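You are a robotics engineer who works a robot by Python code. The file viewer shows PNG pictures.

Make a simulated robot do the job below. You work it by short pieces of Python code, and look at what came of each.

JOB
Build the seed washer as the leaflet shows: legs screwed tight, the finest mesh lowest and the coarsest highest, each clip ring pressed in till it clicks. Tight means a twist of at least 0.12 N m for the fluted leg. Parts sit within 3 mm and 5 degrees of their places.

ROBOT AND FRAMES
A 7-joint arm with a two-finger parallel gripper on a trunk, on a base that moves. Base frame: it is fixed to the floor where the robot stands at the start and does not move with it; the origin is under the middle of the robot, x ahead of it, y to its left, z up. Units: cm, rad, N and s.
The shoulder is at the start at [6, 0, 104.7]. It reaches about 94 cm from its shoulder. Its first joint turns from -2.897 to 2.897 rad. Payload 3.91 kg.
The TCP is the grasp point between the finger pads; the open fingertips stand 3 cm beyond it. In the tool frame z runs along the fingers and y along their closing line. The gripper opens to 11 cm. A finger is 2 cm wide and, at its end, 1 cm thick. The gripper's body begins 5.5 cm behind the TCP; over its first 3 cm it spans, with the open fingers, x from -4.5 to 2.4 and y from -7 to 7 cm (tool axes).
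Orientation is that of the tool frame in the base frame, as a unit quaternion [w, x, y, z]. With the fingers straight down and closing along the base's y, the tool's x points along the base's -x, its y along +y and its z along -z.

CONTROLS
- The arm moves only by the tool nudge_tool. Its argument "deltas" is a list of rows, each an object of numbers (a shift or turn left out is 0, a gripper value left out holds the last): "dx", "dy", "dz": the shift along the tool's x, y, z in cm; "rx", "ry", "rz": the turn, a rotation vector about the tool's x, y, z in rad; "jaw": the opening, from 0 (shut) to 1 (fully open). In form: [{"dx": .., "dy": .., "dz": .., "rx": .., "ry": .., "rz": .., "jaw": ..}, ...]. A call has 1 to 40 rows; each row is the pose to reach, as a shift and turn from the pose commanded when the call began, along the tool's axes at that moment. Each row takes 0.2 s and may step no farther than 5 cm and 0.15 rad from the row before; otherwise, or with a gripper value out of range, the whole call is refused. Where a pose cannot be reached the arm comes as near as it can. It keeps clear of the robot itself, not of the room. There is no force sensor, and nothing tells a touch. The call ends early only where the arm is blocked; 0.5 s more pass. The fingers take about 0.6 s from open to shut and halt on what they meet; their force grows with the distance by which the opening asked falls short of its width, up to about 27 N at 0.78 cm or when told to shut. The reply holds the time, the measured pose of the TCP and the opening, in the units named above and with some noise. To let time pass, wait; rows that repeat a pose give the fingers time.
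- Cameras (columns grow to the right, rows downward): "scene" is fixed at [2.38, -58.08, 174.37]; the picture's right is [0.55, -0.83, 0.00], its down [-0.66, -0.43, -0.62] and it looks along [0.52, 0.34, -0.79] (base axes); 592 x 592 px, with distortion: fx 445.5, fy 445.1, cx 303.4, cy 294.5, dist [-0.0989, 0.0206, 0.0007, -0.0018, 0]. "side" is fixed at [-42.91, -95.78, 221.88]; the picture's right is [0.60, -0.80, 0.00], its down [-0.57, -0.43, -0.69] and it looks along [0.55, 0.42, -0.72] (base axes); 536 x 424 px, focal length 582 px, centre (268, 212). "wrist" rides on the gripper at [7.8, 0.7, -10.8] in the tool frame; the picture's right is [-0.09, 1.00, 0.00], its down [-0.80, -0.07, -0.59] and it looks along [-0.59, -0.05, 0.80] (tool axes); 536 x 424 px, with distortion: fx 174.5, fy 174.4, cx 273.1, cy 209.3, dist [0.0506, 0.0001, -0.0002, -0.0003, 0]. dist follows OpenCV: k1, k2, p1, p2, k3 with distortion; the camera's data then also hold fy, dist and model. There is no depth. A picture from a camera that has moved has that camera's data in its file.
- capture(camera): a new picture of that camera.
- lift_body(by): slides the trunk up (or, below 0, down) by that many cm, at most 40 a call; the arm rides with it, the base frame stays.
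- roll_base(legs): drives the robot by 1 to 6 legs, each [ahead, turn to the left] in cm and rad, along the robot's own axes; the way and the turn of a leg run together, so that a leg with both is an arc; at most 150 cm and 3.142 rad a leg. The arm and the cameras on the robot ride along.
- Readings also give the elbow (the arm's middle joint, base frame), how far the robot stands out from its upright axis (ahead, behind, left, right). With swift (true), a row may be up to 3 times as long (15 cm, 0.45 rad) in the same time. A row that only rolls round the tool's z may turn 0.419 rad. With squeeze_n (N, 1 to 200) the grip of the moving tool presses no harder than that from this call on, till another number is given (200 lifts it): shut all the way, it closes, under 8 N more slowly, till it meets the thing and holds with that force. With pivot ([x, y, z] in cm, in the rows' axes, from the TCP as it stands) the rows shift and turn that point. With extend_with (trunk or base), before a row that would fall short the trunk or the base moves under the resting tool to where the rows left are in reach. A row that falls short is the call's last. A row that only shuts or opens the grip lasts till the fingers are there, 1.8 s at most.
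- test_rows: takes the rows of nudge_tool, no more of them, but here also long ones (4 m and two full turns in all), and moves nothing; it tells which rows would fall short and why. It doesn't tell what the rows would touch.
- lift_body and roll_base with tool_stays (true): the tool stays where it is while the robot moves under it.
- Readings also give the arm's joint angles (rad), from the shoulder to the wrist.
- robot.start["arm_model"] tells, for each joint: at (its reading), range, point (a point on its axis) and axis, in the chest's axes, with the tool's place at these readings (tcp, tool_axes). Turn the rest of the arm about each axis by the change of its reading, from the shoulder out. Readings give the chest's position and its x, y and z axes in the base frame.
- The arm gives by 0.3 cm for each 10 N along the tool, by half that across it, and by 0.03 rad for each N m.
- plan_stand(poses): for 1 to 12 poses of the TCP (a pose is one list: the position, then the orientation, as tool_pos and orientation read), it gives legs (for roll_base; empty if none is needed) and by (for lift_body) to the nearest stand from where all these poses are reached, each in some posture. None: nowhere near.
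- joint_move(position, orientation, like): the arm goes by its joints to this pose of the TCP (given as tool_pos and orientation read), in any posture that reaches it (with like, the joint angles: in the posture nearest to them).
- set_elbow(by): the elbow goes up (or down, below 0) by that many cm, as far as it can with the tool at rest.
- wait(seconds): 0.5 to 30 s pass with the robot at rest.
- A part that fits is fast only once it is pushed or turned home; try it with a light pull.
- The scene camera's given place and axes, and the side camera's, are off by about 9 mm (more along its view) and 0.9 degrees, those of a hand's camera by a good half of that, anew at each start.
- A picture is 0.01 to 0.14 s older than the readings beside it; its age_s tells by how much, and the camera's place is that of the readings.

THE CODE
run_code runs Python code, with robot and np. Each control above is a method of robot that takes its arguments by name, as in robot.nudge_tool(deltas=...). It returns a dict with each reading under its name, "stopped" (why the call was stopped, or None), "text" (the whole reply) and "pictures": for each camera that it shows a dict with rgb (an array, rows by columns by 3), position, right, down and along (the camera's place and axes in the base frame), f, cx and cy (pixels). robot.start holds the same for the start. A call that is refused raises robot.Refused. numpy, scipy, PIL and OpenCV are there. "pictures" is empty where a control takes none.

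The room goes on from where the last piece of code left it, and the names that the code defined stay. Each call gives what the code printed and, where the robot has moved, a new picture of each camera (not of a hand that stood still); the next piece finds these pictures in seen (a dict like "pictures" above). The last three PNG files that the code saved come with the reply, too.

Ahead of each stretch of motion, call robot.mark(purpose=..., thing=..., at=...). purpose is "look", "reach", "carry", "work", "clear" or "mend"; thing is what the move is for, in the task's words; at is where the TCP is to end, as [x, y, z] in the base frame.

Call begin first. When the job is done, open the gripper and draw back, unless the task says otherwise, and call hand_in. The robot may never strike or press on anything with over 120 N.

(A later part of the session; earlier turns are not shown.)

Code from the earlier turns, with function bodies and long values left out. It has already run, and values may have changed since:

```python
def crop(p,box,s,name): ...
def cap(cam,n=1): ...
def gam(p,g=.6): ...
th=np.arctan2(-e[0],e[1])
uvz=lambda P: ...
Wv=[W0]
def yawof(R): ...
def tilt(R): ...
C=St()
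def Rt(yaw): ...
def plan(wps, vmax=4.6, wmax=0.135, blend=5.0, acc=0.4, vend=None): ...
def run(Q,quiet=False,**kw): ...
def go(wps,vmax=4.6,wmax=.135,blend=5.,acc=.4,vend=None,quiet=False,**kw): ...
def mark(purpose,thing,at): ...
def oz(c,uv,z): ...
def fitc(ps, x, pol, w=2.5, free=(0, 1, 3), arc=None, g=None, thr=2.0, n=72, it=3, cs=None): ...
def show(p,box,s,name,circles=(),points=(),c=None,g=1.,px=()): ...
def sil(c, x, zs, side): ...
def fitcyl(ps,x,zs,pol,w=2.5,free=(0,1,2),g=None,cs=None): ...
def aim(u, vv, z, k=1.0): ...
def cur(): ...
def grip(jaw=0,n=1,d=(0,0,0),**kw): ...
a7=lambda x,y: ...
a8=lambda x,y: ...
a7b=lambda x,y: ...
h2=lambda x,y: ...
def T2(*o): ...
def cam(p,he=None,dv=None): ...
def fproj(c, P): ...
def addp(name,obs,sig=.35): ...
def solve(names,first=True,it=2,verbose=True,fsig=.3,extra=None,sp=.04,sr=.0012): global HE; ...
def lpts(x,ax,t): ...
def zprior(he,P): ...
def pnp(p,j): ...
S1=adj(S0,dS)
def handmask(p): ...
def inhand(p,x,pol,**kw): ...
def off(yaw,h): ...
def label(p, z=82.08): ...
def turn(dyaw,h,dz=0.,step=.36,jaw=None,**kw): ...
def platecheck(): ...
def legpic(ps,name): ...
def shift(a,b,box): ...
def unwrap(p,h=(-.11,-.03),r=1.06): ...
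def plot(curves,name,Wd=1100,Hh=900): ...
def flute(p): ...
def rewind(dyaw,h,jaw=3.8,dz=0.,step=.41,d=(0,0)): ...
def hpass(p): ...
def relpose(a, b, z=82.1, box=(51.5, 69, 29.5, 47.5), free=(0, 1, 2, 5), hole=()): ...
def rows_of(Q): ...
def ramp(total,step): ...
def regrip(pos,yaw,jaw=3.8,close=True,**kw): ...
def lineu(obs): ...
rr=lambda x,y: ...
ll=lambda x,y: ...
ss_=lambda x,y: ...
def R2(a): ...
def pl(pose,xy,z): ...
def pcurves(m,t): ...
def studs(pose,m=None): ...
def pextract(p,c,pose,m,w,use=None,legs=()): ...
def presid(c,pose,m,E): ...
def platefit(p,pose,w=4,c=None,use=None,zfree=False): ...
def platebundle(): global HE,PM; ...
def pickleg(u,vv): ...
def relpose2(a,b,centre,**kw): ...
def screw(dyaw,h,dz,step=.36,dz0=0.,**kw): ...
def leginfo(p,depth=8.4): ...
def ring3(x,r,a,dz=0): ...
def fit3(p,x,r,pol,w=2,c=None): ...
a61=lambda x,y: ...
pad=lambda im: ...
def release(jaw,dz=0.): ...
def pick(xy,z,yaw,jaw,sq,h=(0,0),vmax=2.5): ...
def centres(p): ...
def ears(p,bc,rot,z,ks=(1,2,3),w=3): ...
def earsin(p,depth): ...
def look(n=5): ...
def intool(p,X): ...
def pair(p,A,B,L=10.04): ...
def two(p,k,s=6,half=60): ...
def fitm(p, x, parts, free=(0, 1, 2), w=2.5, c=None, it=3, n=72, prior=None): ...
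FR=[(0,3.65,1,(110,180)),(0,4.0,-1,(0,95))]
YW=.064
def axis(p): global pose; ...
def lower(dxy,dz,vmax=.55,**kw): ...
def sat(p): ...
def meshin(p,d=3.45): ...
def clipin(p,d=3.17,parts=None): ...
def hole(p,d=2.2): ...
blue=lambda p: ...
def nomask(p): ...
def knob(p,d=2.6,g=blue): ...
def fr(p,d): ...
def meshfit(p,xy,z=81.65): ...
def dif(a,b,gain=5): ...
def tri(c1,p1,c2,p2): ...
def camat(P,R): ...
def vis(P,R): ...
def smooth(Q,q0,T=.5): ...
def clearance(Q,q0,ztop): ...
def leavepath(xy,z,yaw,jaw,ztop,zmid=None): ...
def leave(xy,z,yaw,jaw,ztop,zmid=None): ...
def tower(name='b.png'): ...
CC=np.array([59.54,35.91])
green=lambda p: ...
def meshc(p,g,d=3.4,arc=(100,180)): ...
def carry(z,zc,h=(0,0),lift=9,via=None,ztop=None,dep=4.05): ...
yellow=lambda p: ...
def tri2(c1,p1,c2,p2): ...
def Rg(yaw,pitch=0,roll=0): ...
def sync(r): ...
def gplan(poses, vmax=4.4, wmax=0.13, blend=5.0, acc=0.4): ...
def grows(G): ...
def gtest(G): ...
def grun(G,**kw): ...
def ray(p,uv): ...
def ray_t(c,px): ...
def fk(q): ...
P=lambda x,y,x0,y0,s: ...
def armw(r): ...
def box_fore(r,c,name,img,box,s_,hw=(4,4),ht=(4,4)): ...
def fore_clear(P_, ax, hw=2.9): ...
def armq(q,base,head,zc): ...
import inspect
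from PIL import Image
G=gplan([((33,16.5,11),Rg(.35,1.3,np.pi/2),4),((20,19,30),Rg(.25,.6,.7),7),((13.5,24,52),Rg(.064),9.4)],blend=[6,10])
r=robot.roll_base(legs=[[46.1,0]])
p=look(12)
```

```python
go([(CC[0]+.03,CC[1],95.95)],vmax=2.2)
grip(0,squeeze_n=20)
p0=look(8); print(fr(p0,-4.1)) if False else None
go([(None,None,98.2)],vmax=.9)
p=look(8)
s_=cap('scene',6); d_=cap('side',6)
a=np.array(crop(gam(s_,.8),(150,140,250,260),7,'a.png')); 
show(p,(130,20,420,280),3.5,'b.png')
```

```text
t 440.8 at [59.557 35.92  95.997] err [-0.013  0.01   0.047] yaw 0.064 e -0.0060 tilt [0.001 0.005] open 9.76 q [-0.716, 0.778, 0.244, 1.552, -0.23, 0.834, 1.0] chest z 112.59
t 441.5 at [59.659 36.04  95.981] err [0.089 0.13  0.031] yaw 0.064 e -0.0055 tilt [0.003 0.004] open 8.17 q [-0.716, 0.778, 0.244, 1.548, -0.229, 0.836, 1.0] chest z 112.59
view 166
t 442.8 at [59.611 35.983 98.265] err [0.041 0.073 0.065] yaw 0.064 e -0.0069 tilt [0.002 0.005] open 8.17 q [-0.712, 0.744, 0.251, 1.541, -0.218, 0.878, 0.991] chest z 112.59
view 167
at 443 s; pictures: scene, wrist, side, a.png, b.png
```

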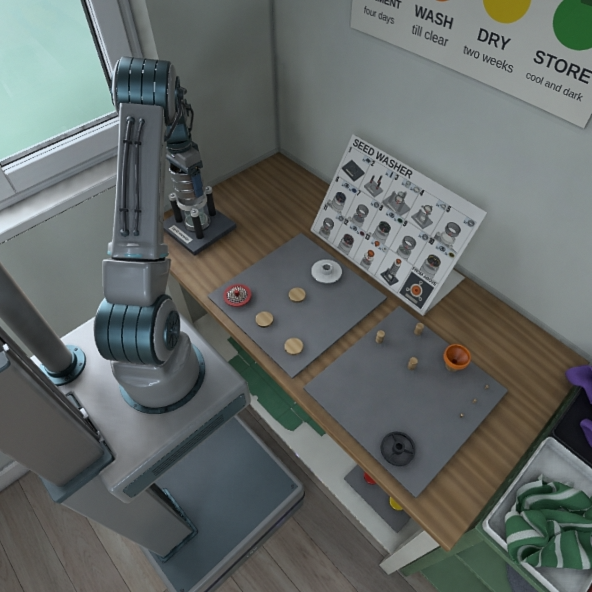

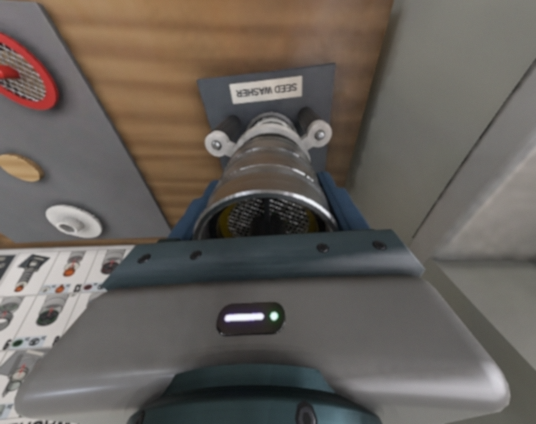

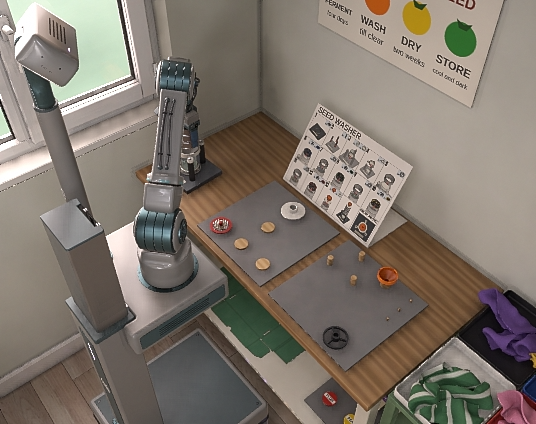

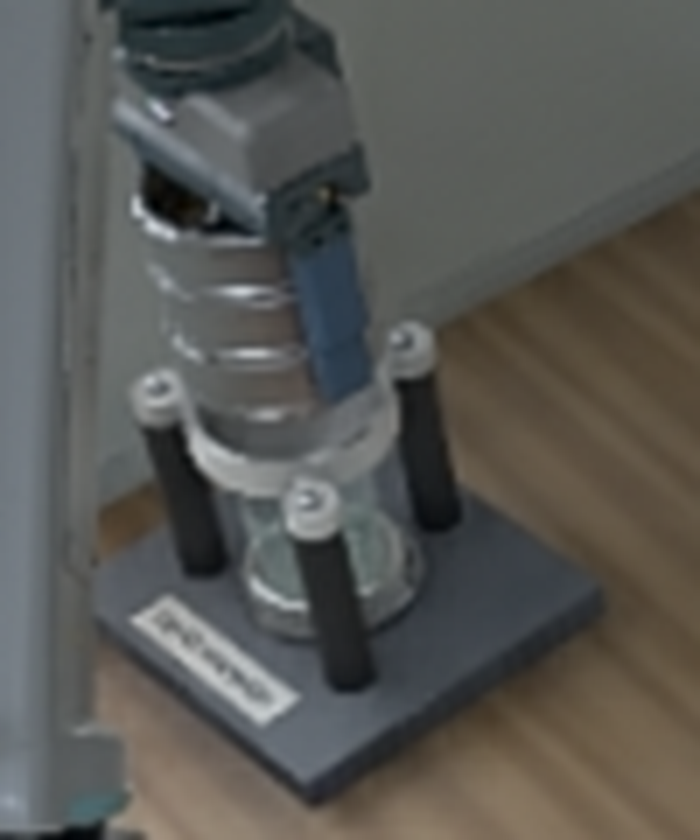

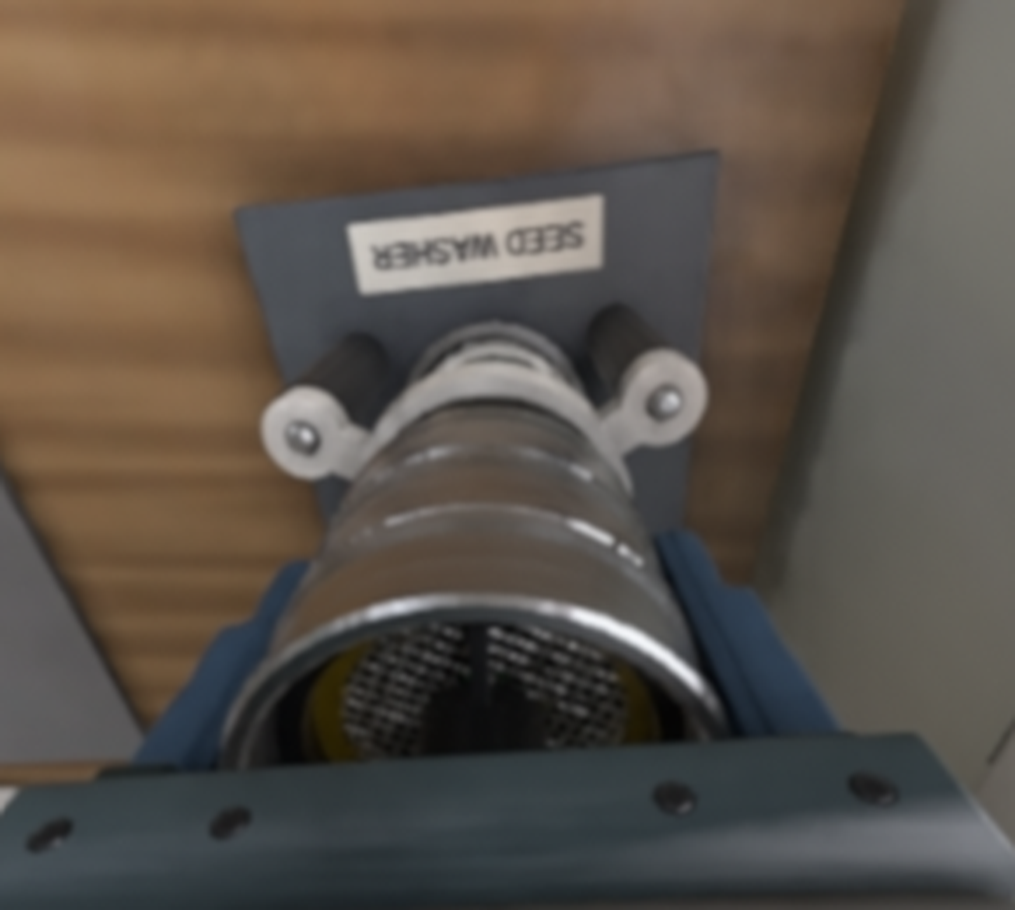

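```python
for i,p in enumerate(Wv):
    t=uvz(p['tp'])
    if abs(t[0]-71.9)<4 and abs(t[1]+32.2)<4 or (abs(t[0]-74.9)<3 and abs(t[1]+14.2)<3): print(i,t.round(2),round(yawof(p['tR'])-th,3),p['jaw'])
STK=np.array([74.9,-14.2])
mark('mend','sieve stack',(*STK,85.35))
go([(None,None,101),(62,22,101),(*STK,91),(*STK,85.9)],blend=[2,8,3],vmax=3.6)
p=look(6)
s_=cap('scene',6); crop(gam(s_,.8),(310,240,430,360),7,'a.png')
```

```text
Traceback (most recent call last):
  File "code202", line 3, in <module>
    t=uvz(p['tp'])
          ~^^^^^^
KeyError: 'tp'
at 443 s; pictures: none, as the robot has not moved
```

```python
for i,p in enumerate(Wv):
    if 'tp' not in p: continue
    t=uvz(p['tp'])
    if abs(t[0]-71.9)<4 and abs(t[1]+32.2)<4 or (abs(t[0]-74.9)<3 and abs(t[1]+14.2)<3): print(i,t.round(2),round(yawof(p['tR'])-th,3),p.get('jaw'))
STK=np.array([74.9,-14.2])
mark('mend','sieve stack',(*STK,85.35))
go([(None,None,101),(62,22,101),(*STK,91),(*STK,85.9)],blend=[2,8,3],vmax=3.6)
p=look(6)
s_=cap('scene',6); crop(gam(s_,.8),(310,240,430,360),7,'a.png')
```

```text
70 [ 72.05 -32.34  91.53] -0.001 9.76
71 [ 71.75 -32.15  86.22] 0.0 8.3
119 [ 74.89 -14.06  88.9 ] 0.005 9.45
120 [ 74.88 -14.04  84.93] 0.004 8.15
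t 447.0 at [ 74.814 -14.152  87.17 ] err [-0.086  0.048  1.27 ] yaw 0.064 e -0.0046 tilt [0.009 0.054] open 8.17 q [0.307, 0.84, 0.229, 1.778, -0.222, 0.55, -0.01] chest z 112.55
view 168
at 447 s; pictures: scene, wrist, side, a.png
```

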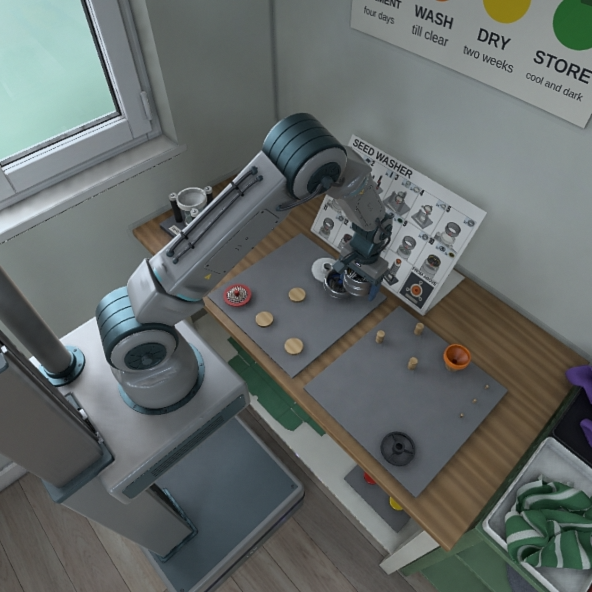

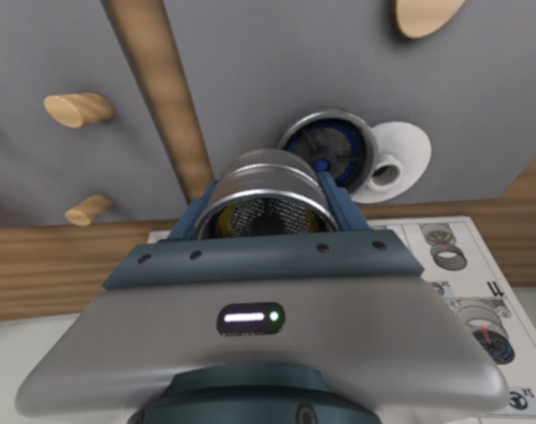

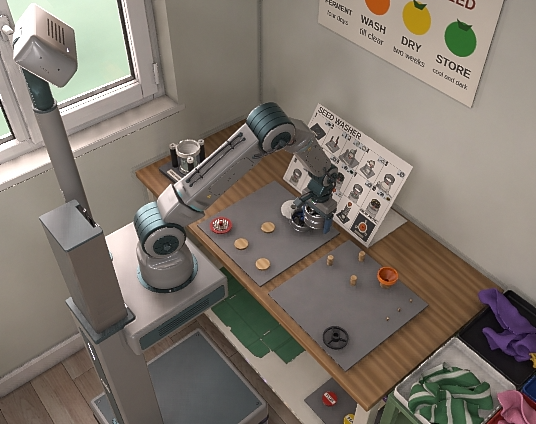

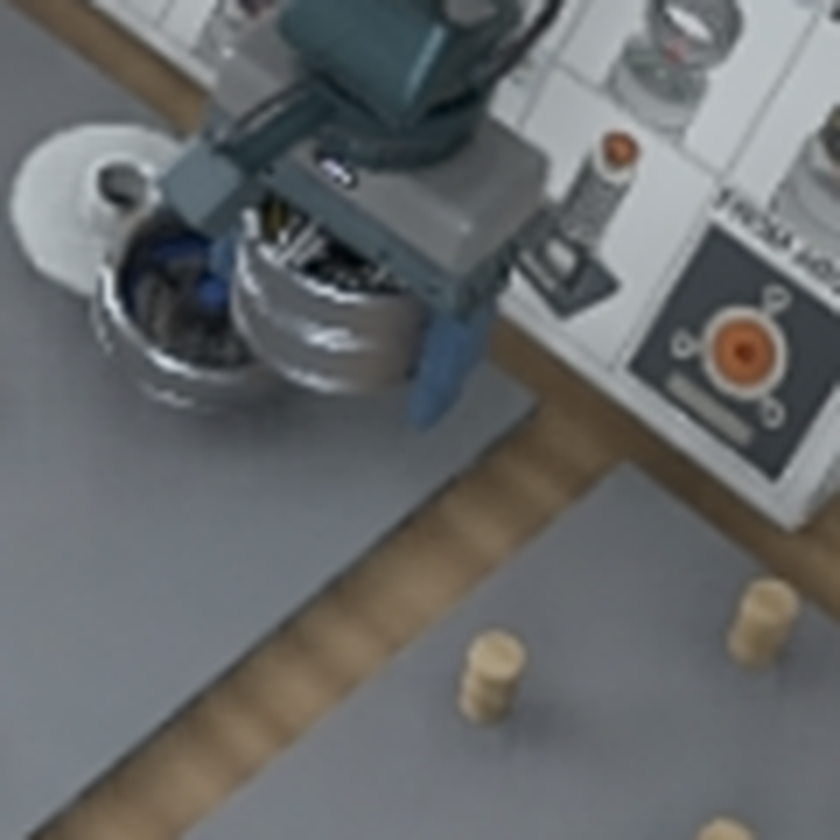

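```python
mark('mend','sieve frame that slipped from the grip',(*STK,90.5))
go([(None,None,90.5)],vmax=1.2)
p=look(10); show(p,(180,40,480,260),3.6,'b.png')
s_=cap('scene',6); crop(gam(s_,.8),(290,230,410,350),7,'a.png')
```

```text
t 448.9 at [ 74.695 -14.074  90.317] err [-0.205  0.126 -0.183] yaw 0.064 e -0.0050 tilt [0.004 0.005] open 8.17 q [0.267, 0.761, 0.197, 1.798, -0.23, 0.602, 0.021] chest z 112.49
view 169
at 449 s; pictures: scene, wrist, side, b.png, a.png
```

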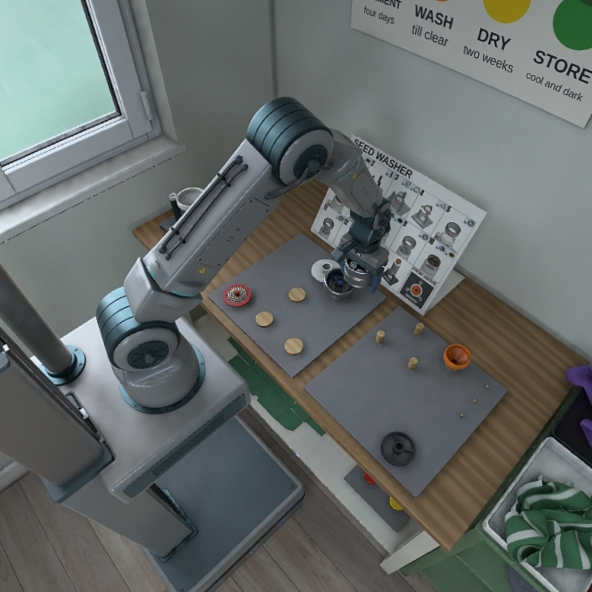

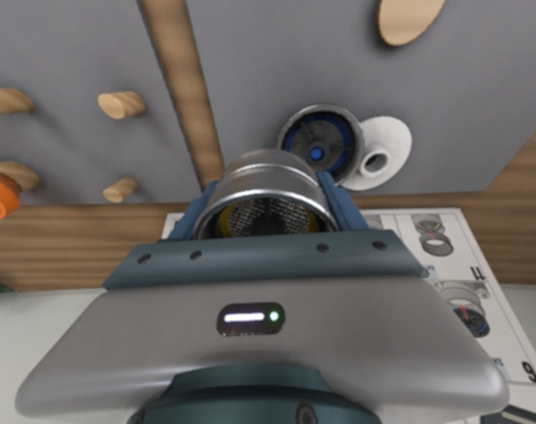

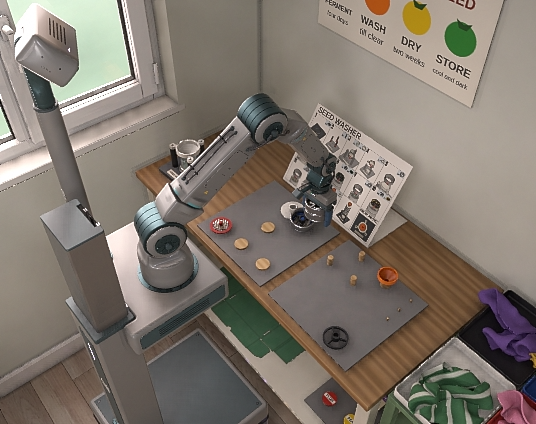

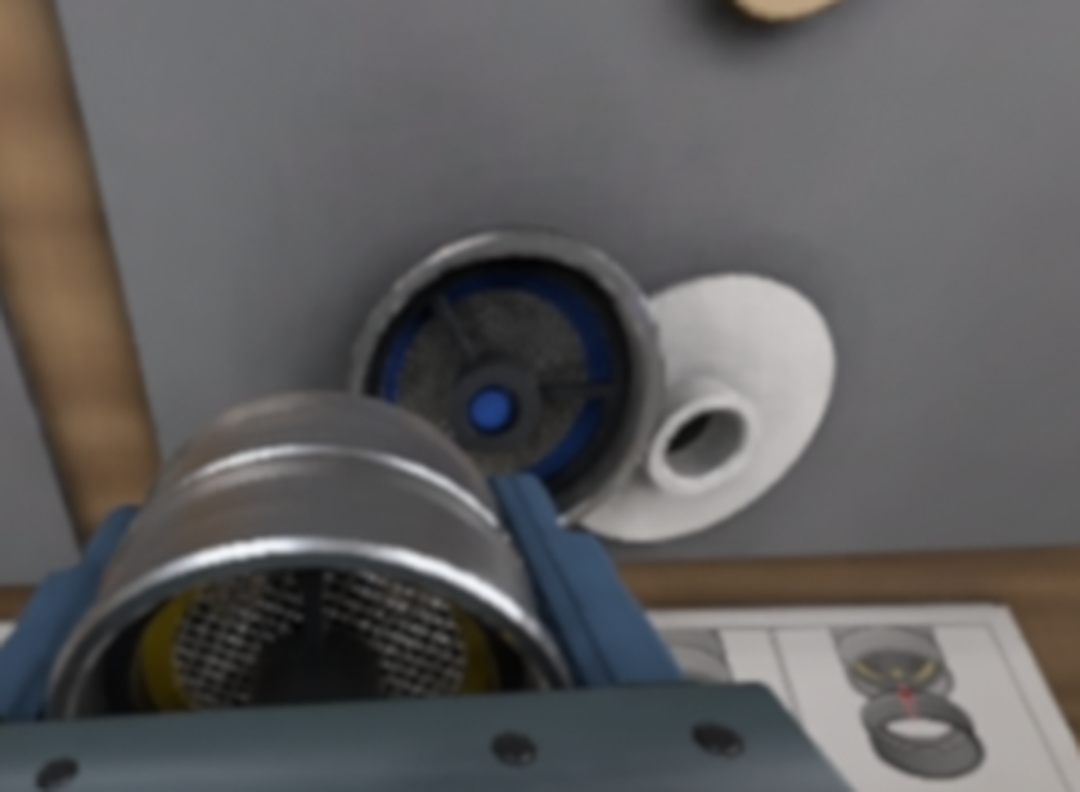

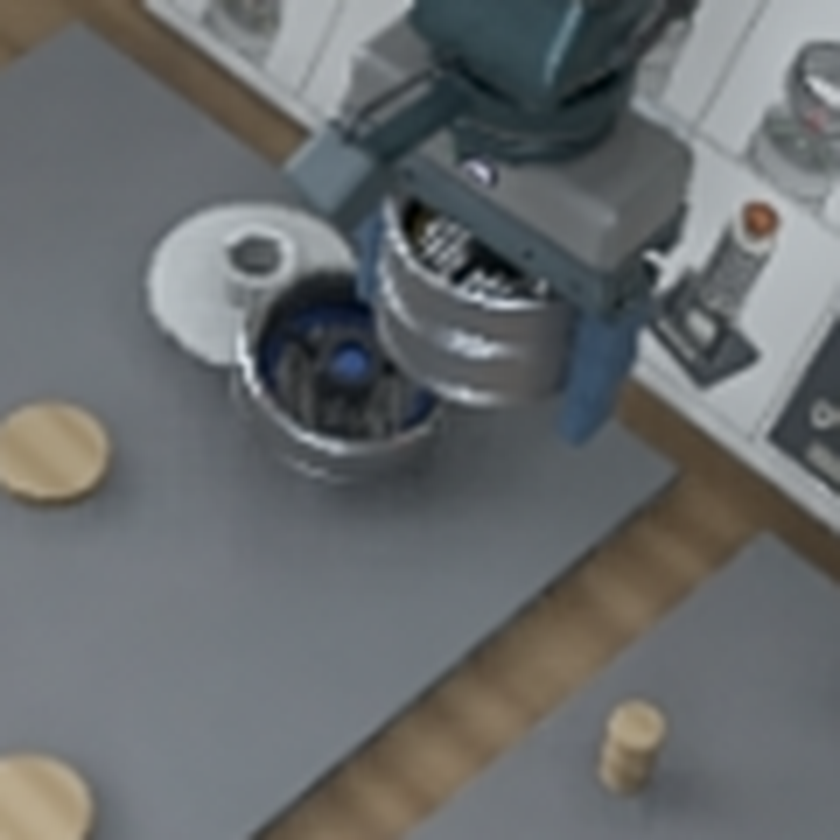

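```python
for n_,px in dict(p1=(264,319),p2=(294,346),p3=(297,295),red=(237,294),lid=(326,271),blue=(339,282)).items(): print(n_,oz(S1,px,81.55).round(1))
for px in [(208,298),(293,376),(386,298),(301,233)]: print(oz(S1,px,80.75).round(1))
p=Wv[169]; c=cam(p)
print('knob',oz(c,(316.3,153.8),83.6),'collar',oz(c,(374.5,162.5),82.8))
```

```text
p1 [[51.8 -3.9 81.6]]
p2 [[ 52.1 -14.8  81.6]]
p3 [[63.  -3.9 81.6]]
red [[51.7  7.  81.6]]
lid [[74.4 -3.1 81.6]]
blue [[74.2 -8.2 81.6]]
[[45.6 11.6 80.8]]
[[ 46.8 -20.2  80.8]]
[[ 80.  -19.9  80.8]]
[[79.9 12.9 80.8]]
knob [[73.328 -9.363 83.6  ]] collar [[74.813 -2.918 82.8  ]]
at 449 s; pictures: none, as the robot has not moved
```

```python
STK=np.array([63.2,-14.4])
mark('mend','two sieve frames',(*STK,83.9))
go([(STK[0]+1.5,STK[1],88.3),(*STK,86.5),(*STK,83.9)],blend=[3,1.5],vmax=2.2)
grip(0,n=4,squeeze_n=1)
p=look(8); show(p,(130,20,420,280),3.5,'b.png')
s_=cap('scene',6); crop(gam(s_,.8),(270,250,390,370),7,'a.png')
```

```text
t 451.0 at [ 63.12  -14.479  83.88 ] err [-0.08  -0.079 -0.02 ] yaw 0.064 e -0.0054 tilt [0.003 0.   ] open 8.17 q [0.241, 0.756, 0.099, 2.175, -0.311, 0.222, 0.089] chest z 112.48
t 451.9 at [ 63.078 -14.497  83.99 ] err [-0.122 -0.097  0.09 ] yaw 0.064 e -0.0048 tilt [-0.  0.] open 8.18 q [0.241, 0.756, 0.101, 2.173, -0.311, 0.227, 0.089] chest z 112.47
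view 170
at 452 s; pictures: scene, wrist, side, b.png, a.png
```

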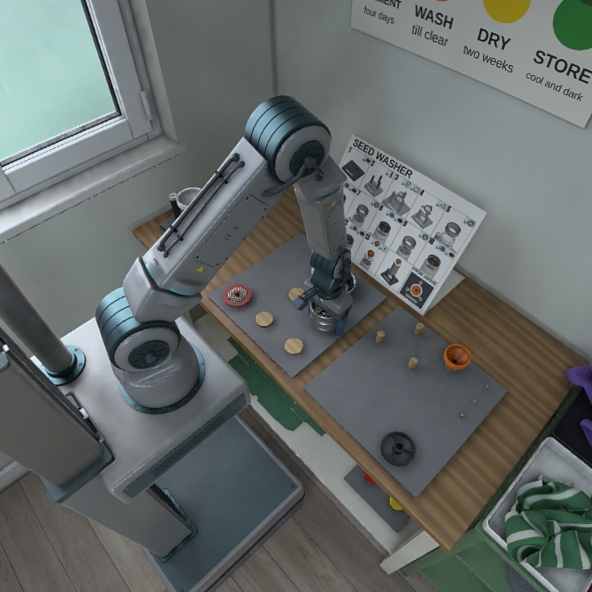

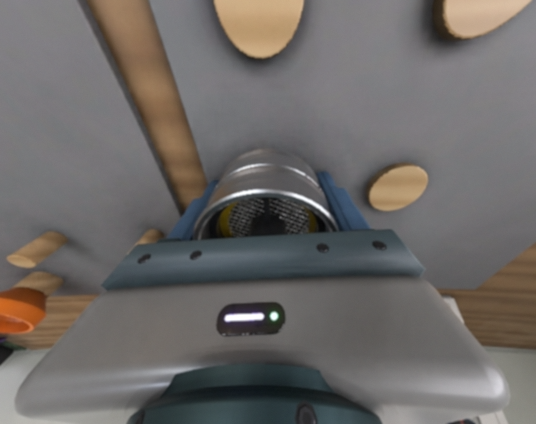

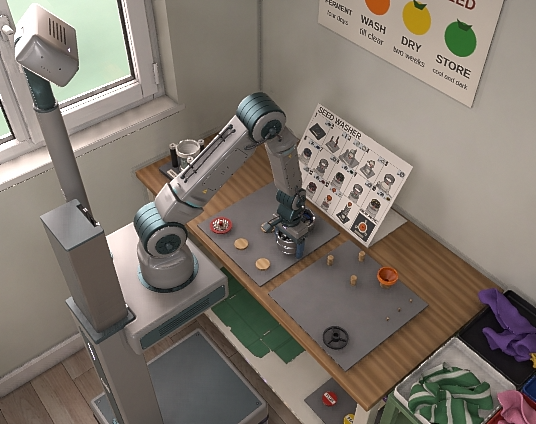

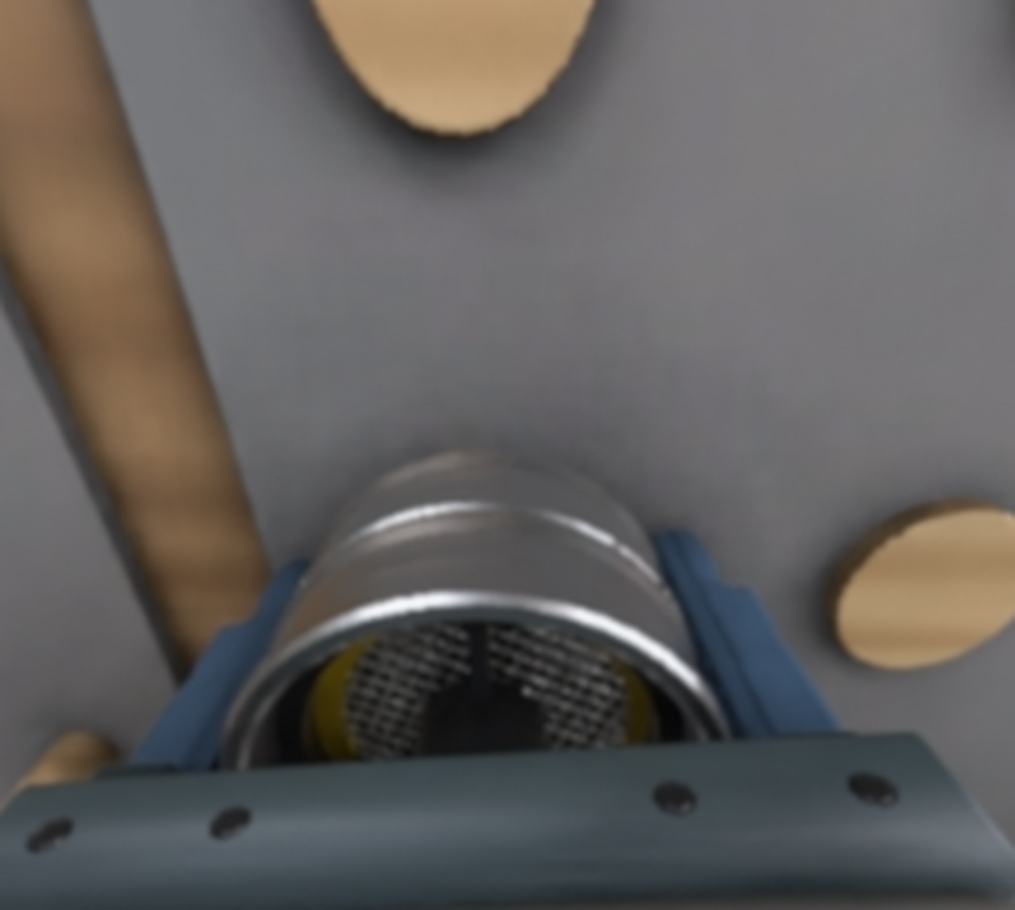

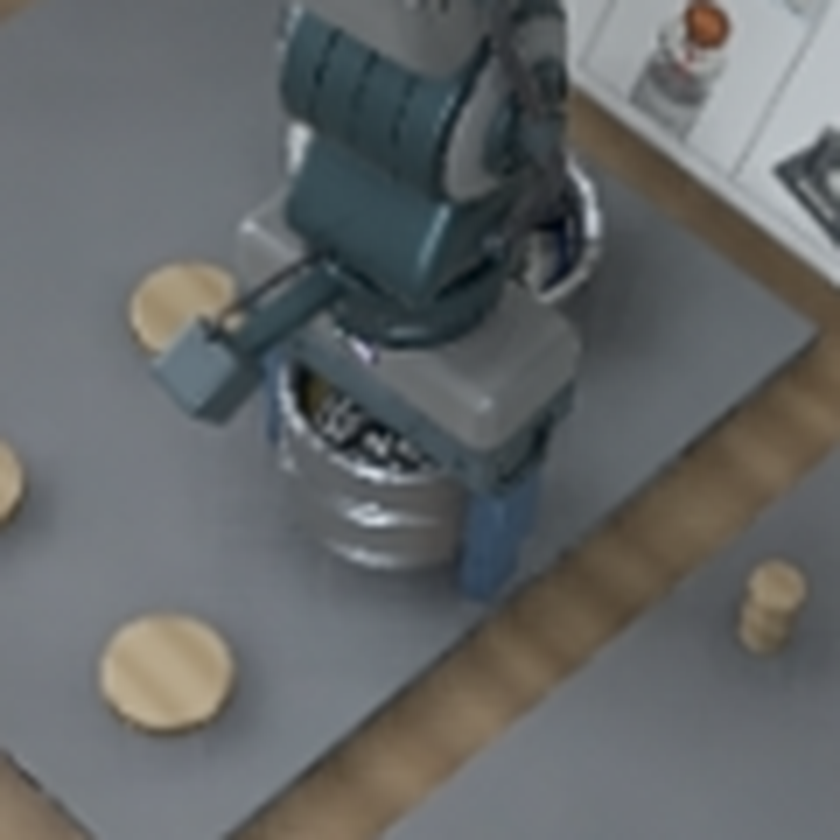

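```python
e=cur(); e[4]=8.6; e2=e.copy(); e2[4]=9.6
run([e,e,e2],squeeze_n=20)
p=look(8); show(p,(130,20,420,280),3.5,'b.png')
print(fr(p,-2.7))
```

```text
t 453.1 at [ 63.061 -14.253  83.922] err [-0.139  0.147  0.022] yaw 0.064 e -0.0034 tilt [0.    0.001] open 9.58 q [0.244, 0.756, 0.103, 2.175, -0.311, 0.225, 0.087] chest z 112.47
view 171
(array([-0.057,  0.019, -2.753]), [(24, -0.03, 0.46), (1, 0.07, 0.07)])
at 453 s; pictures: scene, wrist, side, b.png
```

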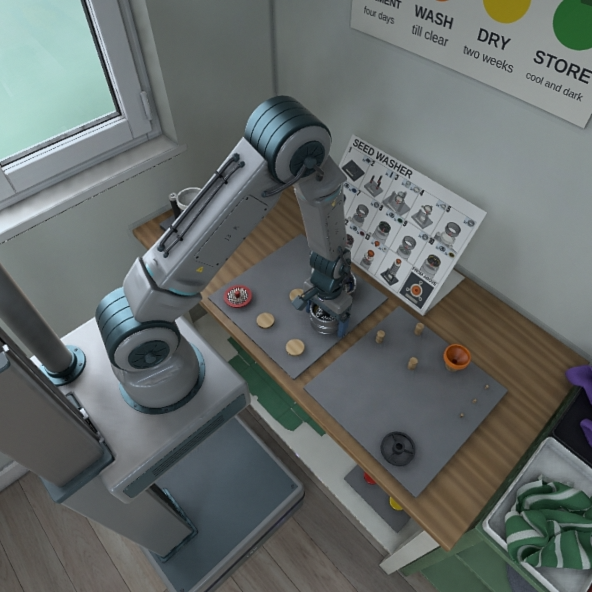

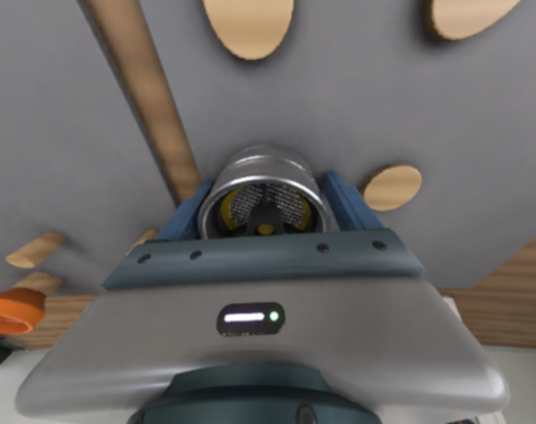

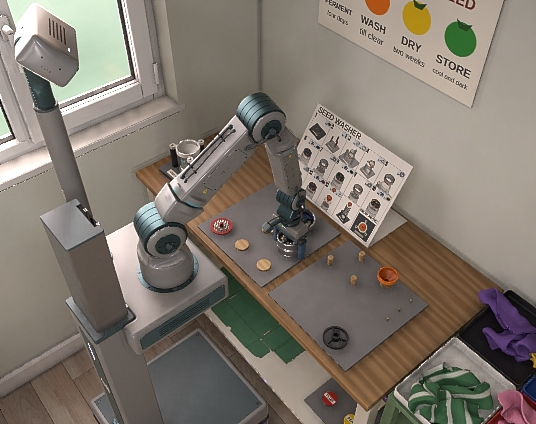

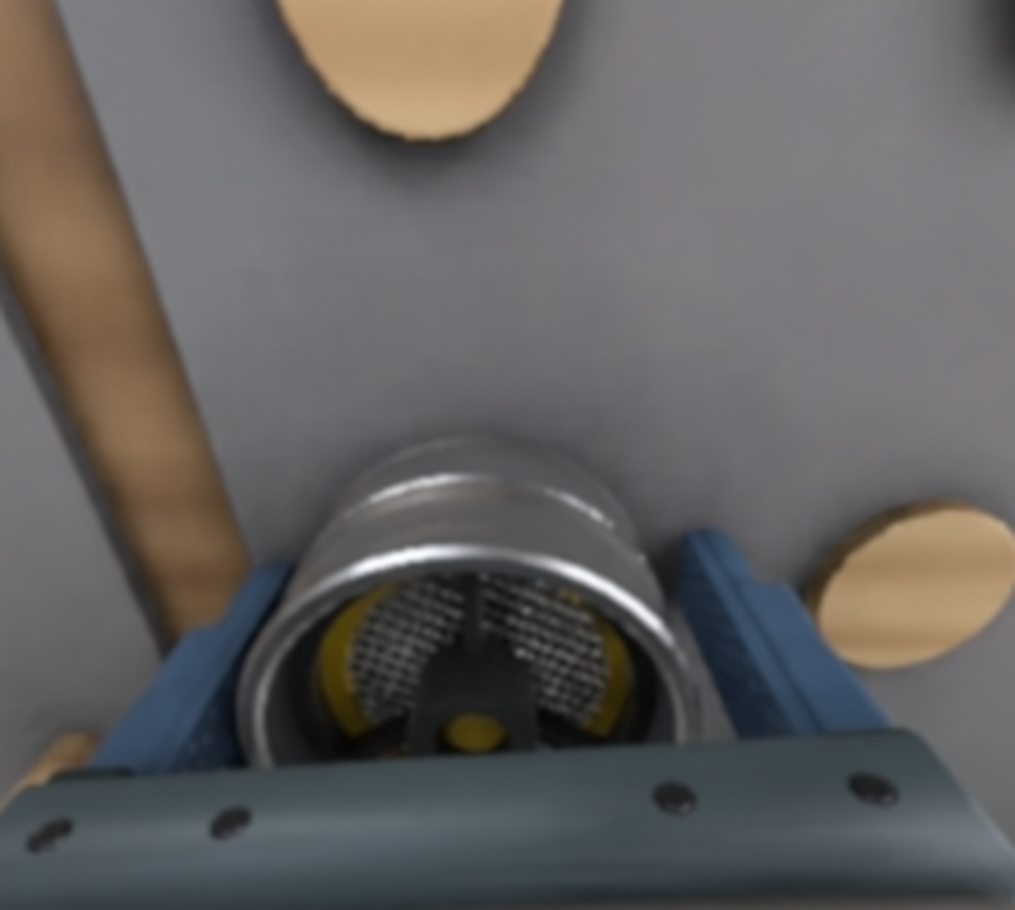

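```python
s2=cap('scene',10); d2=cap('side',10)
box=(190,210,410,400)
A=np.array(crop(gam(s_,.8),box,4.5,'t.png')).astype(float); B=np.array(crop(gam(s2,.8),box,4.5,'b.png')).astype(float)
Image.fromarray(np.clip(128+3*(B-A),0,255).astype(np.uint8)).save('a.png')
```

```text
at 453 s; pictures: t.png, b.png, a.png
```

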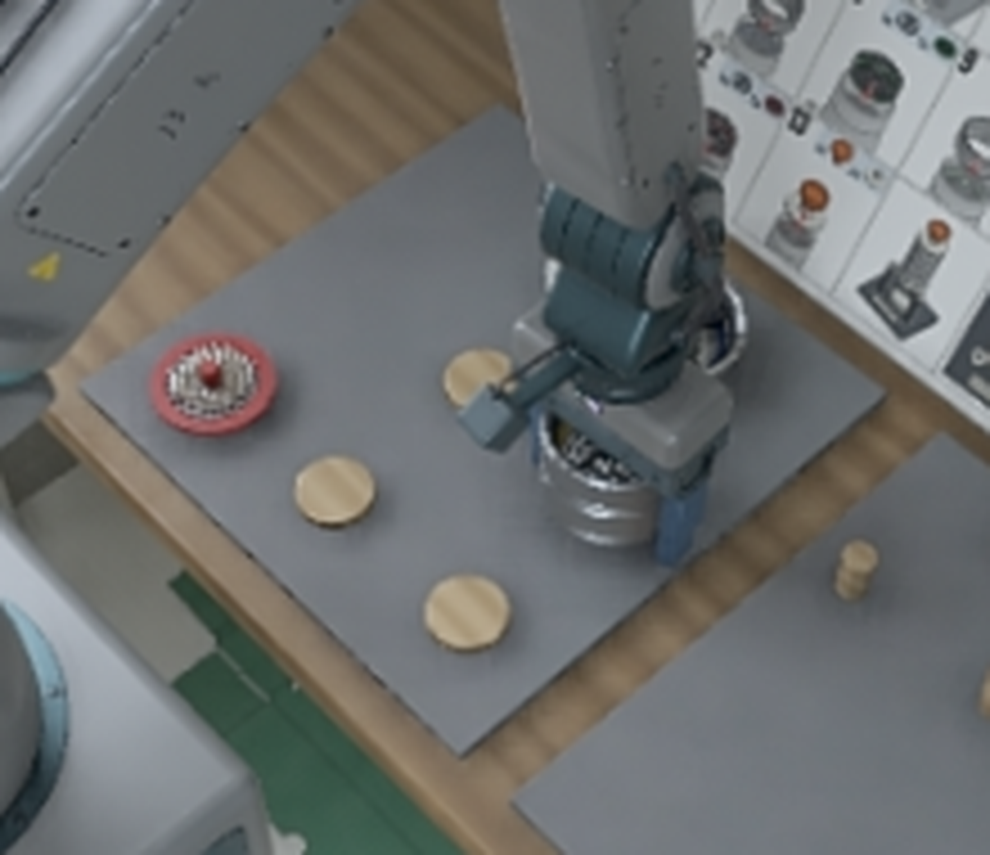

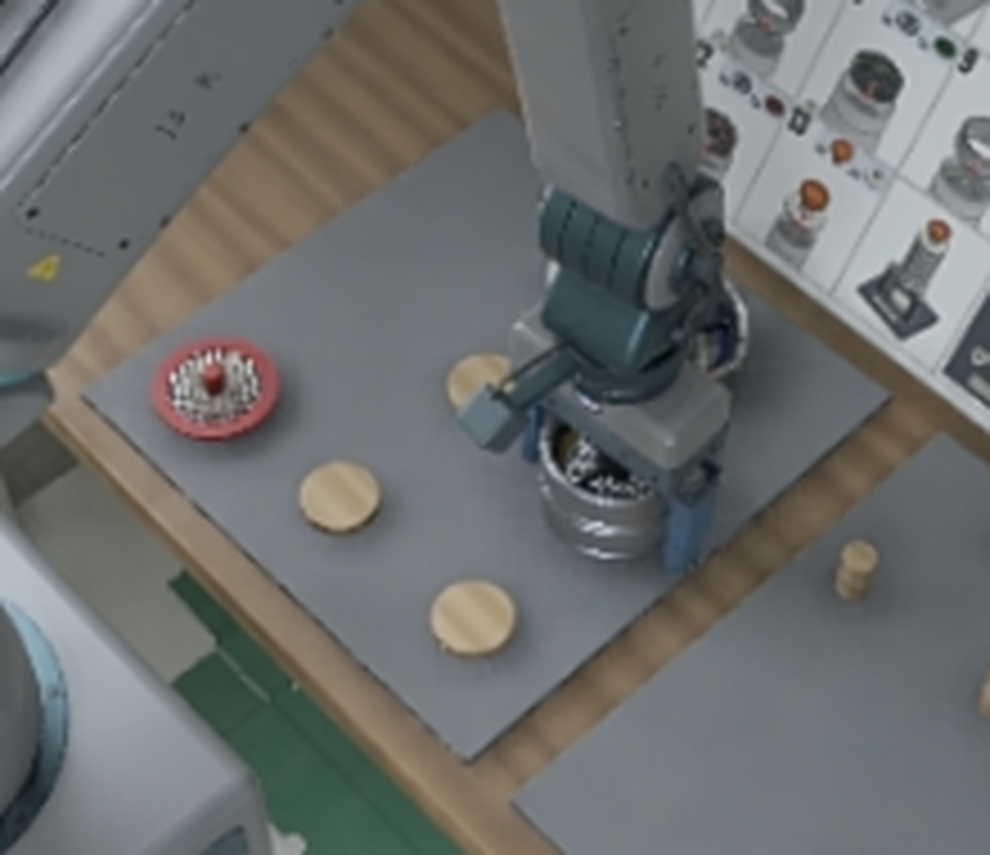

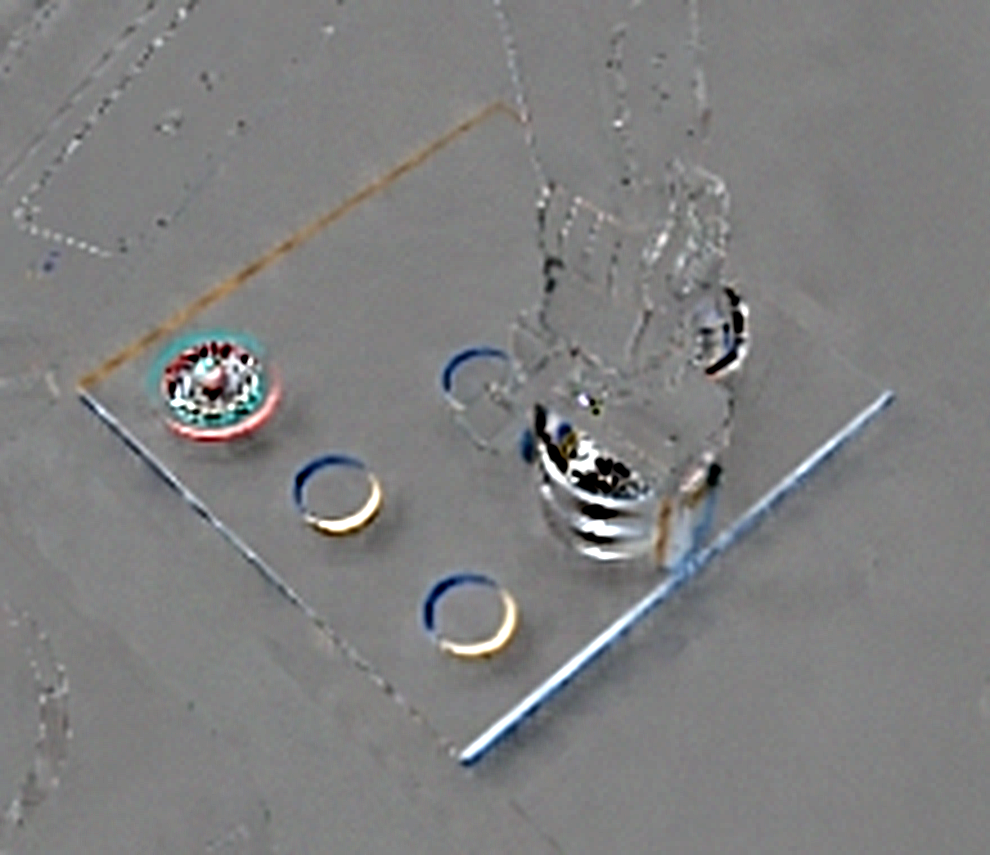

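```python
mark('mend','sieve frame with the blue mesh',(73.4,-9.6,86.1))
Q=plan([(None,None,93.2),(73.4,-9.7,93.2),(73.4,-9.7,90.2)],blend=[1.5,2.5],vmax=3)
print('clear',clearance(Q,cur(),86.7)); assert clearance(Q,cur(),86.7)>1
run(Q)
p=look(12); show(p,(150,40,420,260),4,'b.png')
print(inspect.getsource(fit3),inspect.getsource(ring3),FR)
```

```text
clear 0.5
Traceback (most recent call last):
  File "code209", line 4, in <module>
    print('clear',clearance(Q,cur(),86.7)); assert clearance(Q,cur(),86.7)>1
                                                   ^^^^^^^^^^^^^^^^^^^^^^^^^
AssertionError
at 453 s; pictures: none, as the robot has not moved
```

```python
Q=plan([(None,None,95),(73.4,-9.7,95),(73.4,-9.7,91)],blend=[1.5,3],vmax=3)
print('clear',clearance(Q,cur(),86.7)); assert clearance(Q,cur(),86.7)>1
run(Q)
p=look(12); show(p,(150,40,420,260),4,'b.png')
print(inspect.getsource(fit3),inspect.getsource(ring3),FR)
```

```text
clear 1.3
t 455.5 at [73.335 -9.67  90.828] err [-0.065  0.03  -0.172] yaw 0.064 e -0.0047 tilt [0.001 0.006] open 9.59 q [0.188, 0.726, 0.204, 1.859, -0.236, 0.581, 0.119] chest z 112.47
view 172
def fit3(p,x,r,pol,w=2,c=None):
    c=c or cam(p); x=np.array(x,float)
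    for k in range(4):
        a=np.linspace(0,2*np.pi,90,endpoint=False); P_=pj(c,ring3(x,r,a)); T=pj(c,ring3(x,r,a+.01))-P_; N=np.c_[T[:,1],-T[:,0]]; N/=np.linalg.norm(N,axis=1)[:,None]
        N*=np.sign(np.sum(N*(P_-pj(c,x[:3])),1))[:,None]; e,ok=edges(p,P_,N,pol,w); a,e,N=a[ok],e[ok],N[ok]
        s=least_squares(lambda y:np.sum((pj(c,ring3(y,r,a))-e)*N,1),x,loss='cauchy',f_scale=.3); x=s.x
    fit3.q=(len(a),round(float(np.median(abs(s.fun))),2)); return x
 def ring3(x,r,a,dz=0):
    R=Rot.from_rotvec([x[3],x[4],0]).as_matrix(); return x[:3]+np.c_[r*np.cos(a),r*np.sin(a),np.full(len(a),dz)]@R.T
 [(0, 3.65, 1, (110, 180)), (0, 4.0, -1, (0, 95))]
at 455 s; pictures: scene, wrist, side, b.png
```

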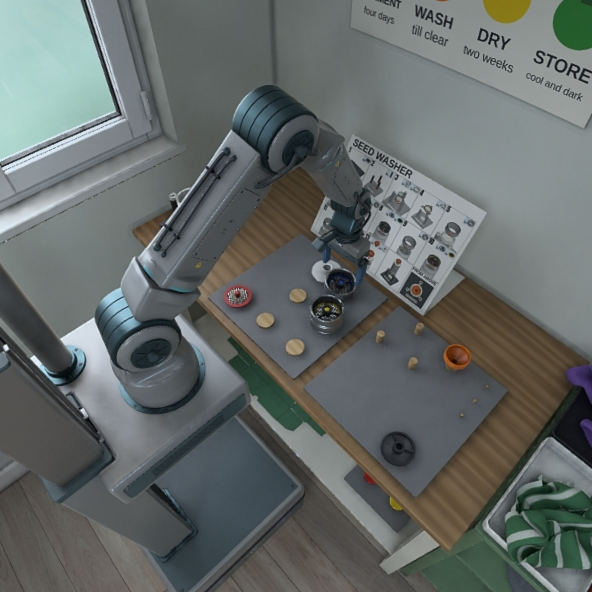

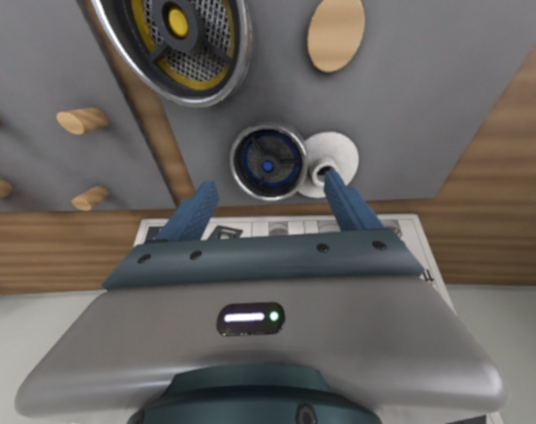

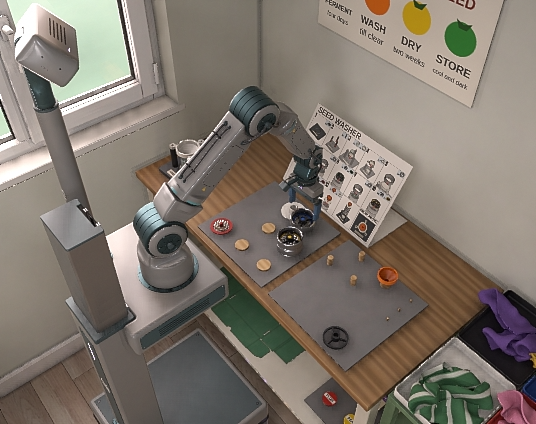

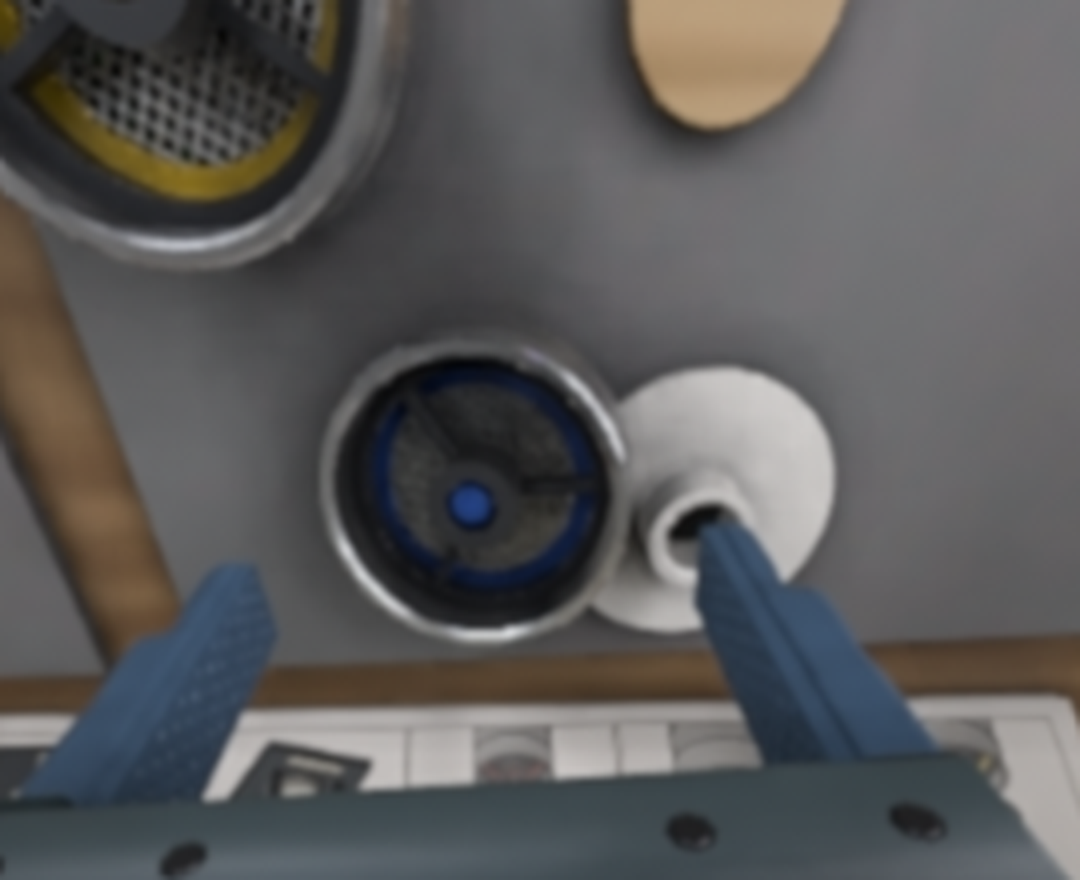

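```python
p=Wv[172]
x=fitm(p,(73.3,-9.6,84.3),FR,w=3); print(x,fitm.q)
y=fit3(p,(*x,0.1,0),4.02,-1); print(y,fit3.q)
print('collar',fitc(p,(74.8,-3.3,82.8,1.4),-1,free=(0,1),w=3),fitc.q,'lid',fitc(p,(74.8,-3.3,81.6,4.1),-1,free=(0,1),w=3),fitc.q)
# the pair
x2=fitm(p,(63.1,-14.5,86.7),[(0,4.0,-1,(0,95))],free=(0,1),w=4); print('pair',x2,fitm.q)
show(p,(150,40,420,260),4,'b.png',circles=[(*x,4.02),(74.8,-3.3,82.8,1.4),(*x2,4.0)])
```

```text
[72.979 -9.724 84.643] [(26, -0.04, 0.25), (35, 0.08, 0.69)]
[72.987 -9.858 84.501  0.152 -0.034] (84, 0.15)
collar [74.865 -3.487 82.8    1.4  ] (42, 0.24) lid [74.68  -3.459 81.6    4.1  ] (48, 0.15)
pair [ 63.446 -14.428  86.7  ] [(17, -0.0, 0.38)]
at 455 s; pictures: b.png
```

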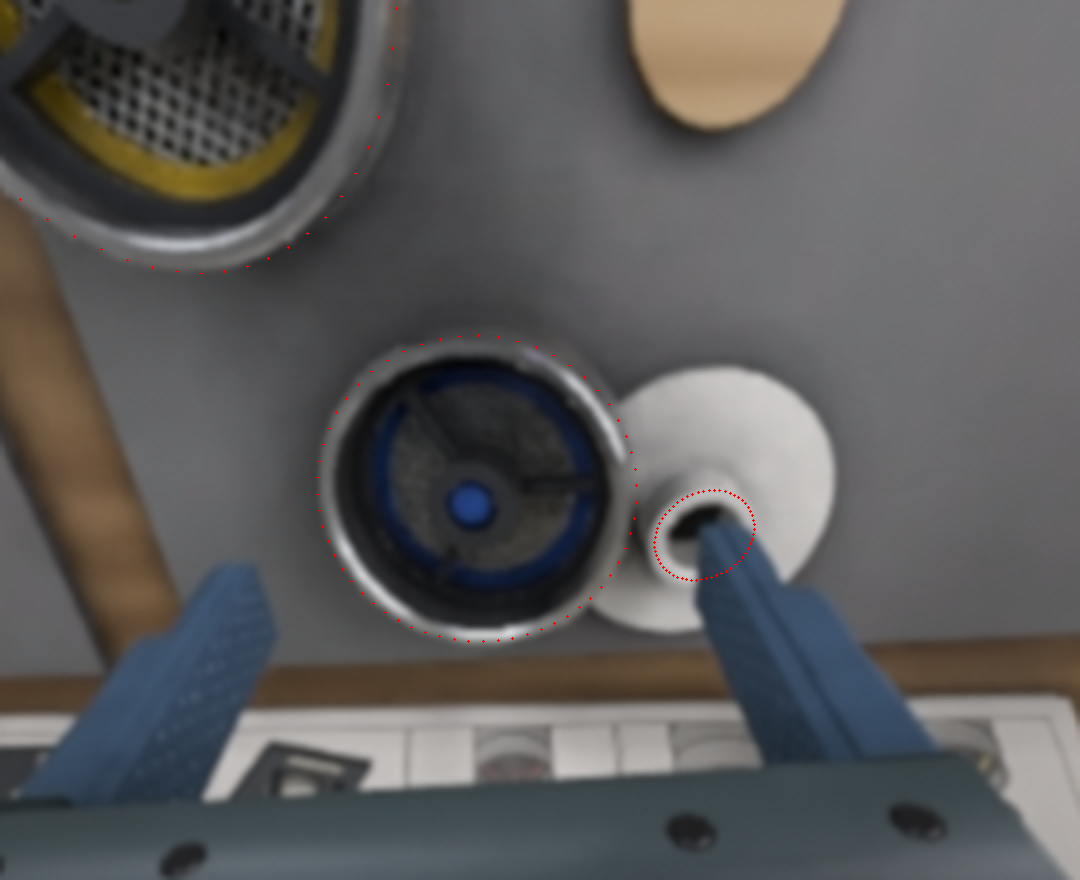

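```python
go([(73.05,-9.62,86.35)],vmax=2,quiet=True)
go([(73.3,-13.4,86.35),(73.28,-13.1,86.0)],vmax=1.0,blend=.1)
p=look(12); x=fitm(p,(73.3,-12.7,83.95),FR,w=3); print(x,fitm.q,intool(p,x)); show(p,(150,40,420,260),4,'b.png',circles=[(*x,4.02)])
```

```text
t 458.1 at [ 73.219 -13.222  86.239] err [-0.061 -0.122  0.239] yaw 0.064 e -0.0046 tilt [0.008 0.019] open 9.58 q [0.257, 0.822, 0.192, 1.85, -0.255, 0.49, 0.054] chest z 112.47
view 173
[ 73.224 -12.753  84.285] [(25, -0.04, 0.38), (16, 0.06, 0.37)] [-0.015  0.432  1.963]
at 458 s; pictures: scene, wrist, side, b.png
```

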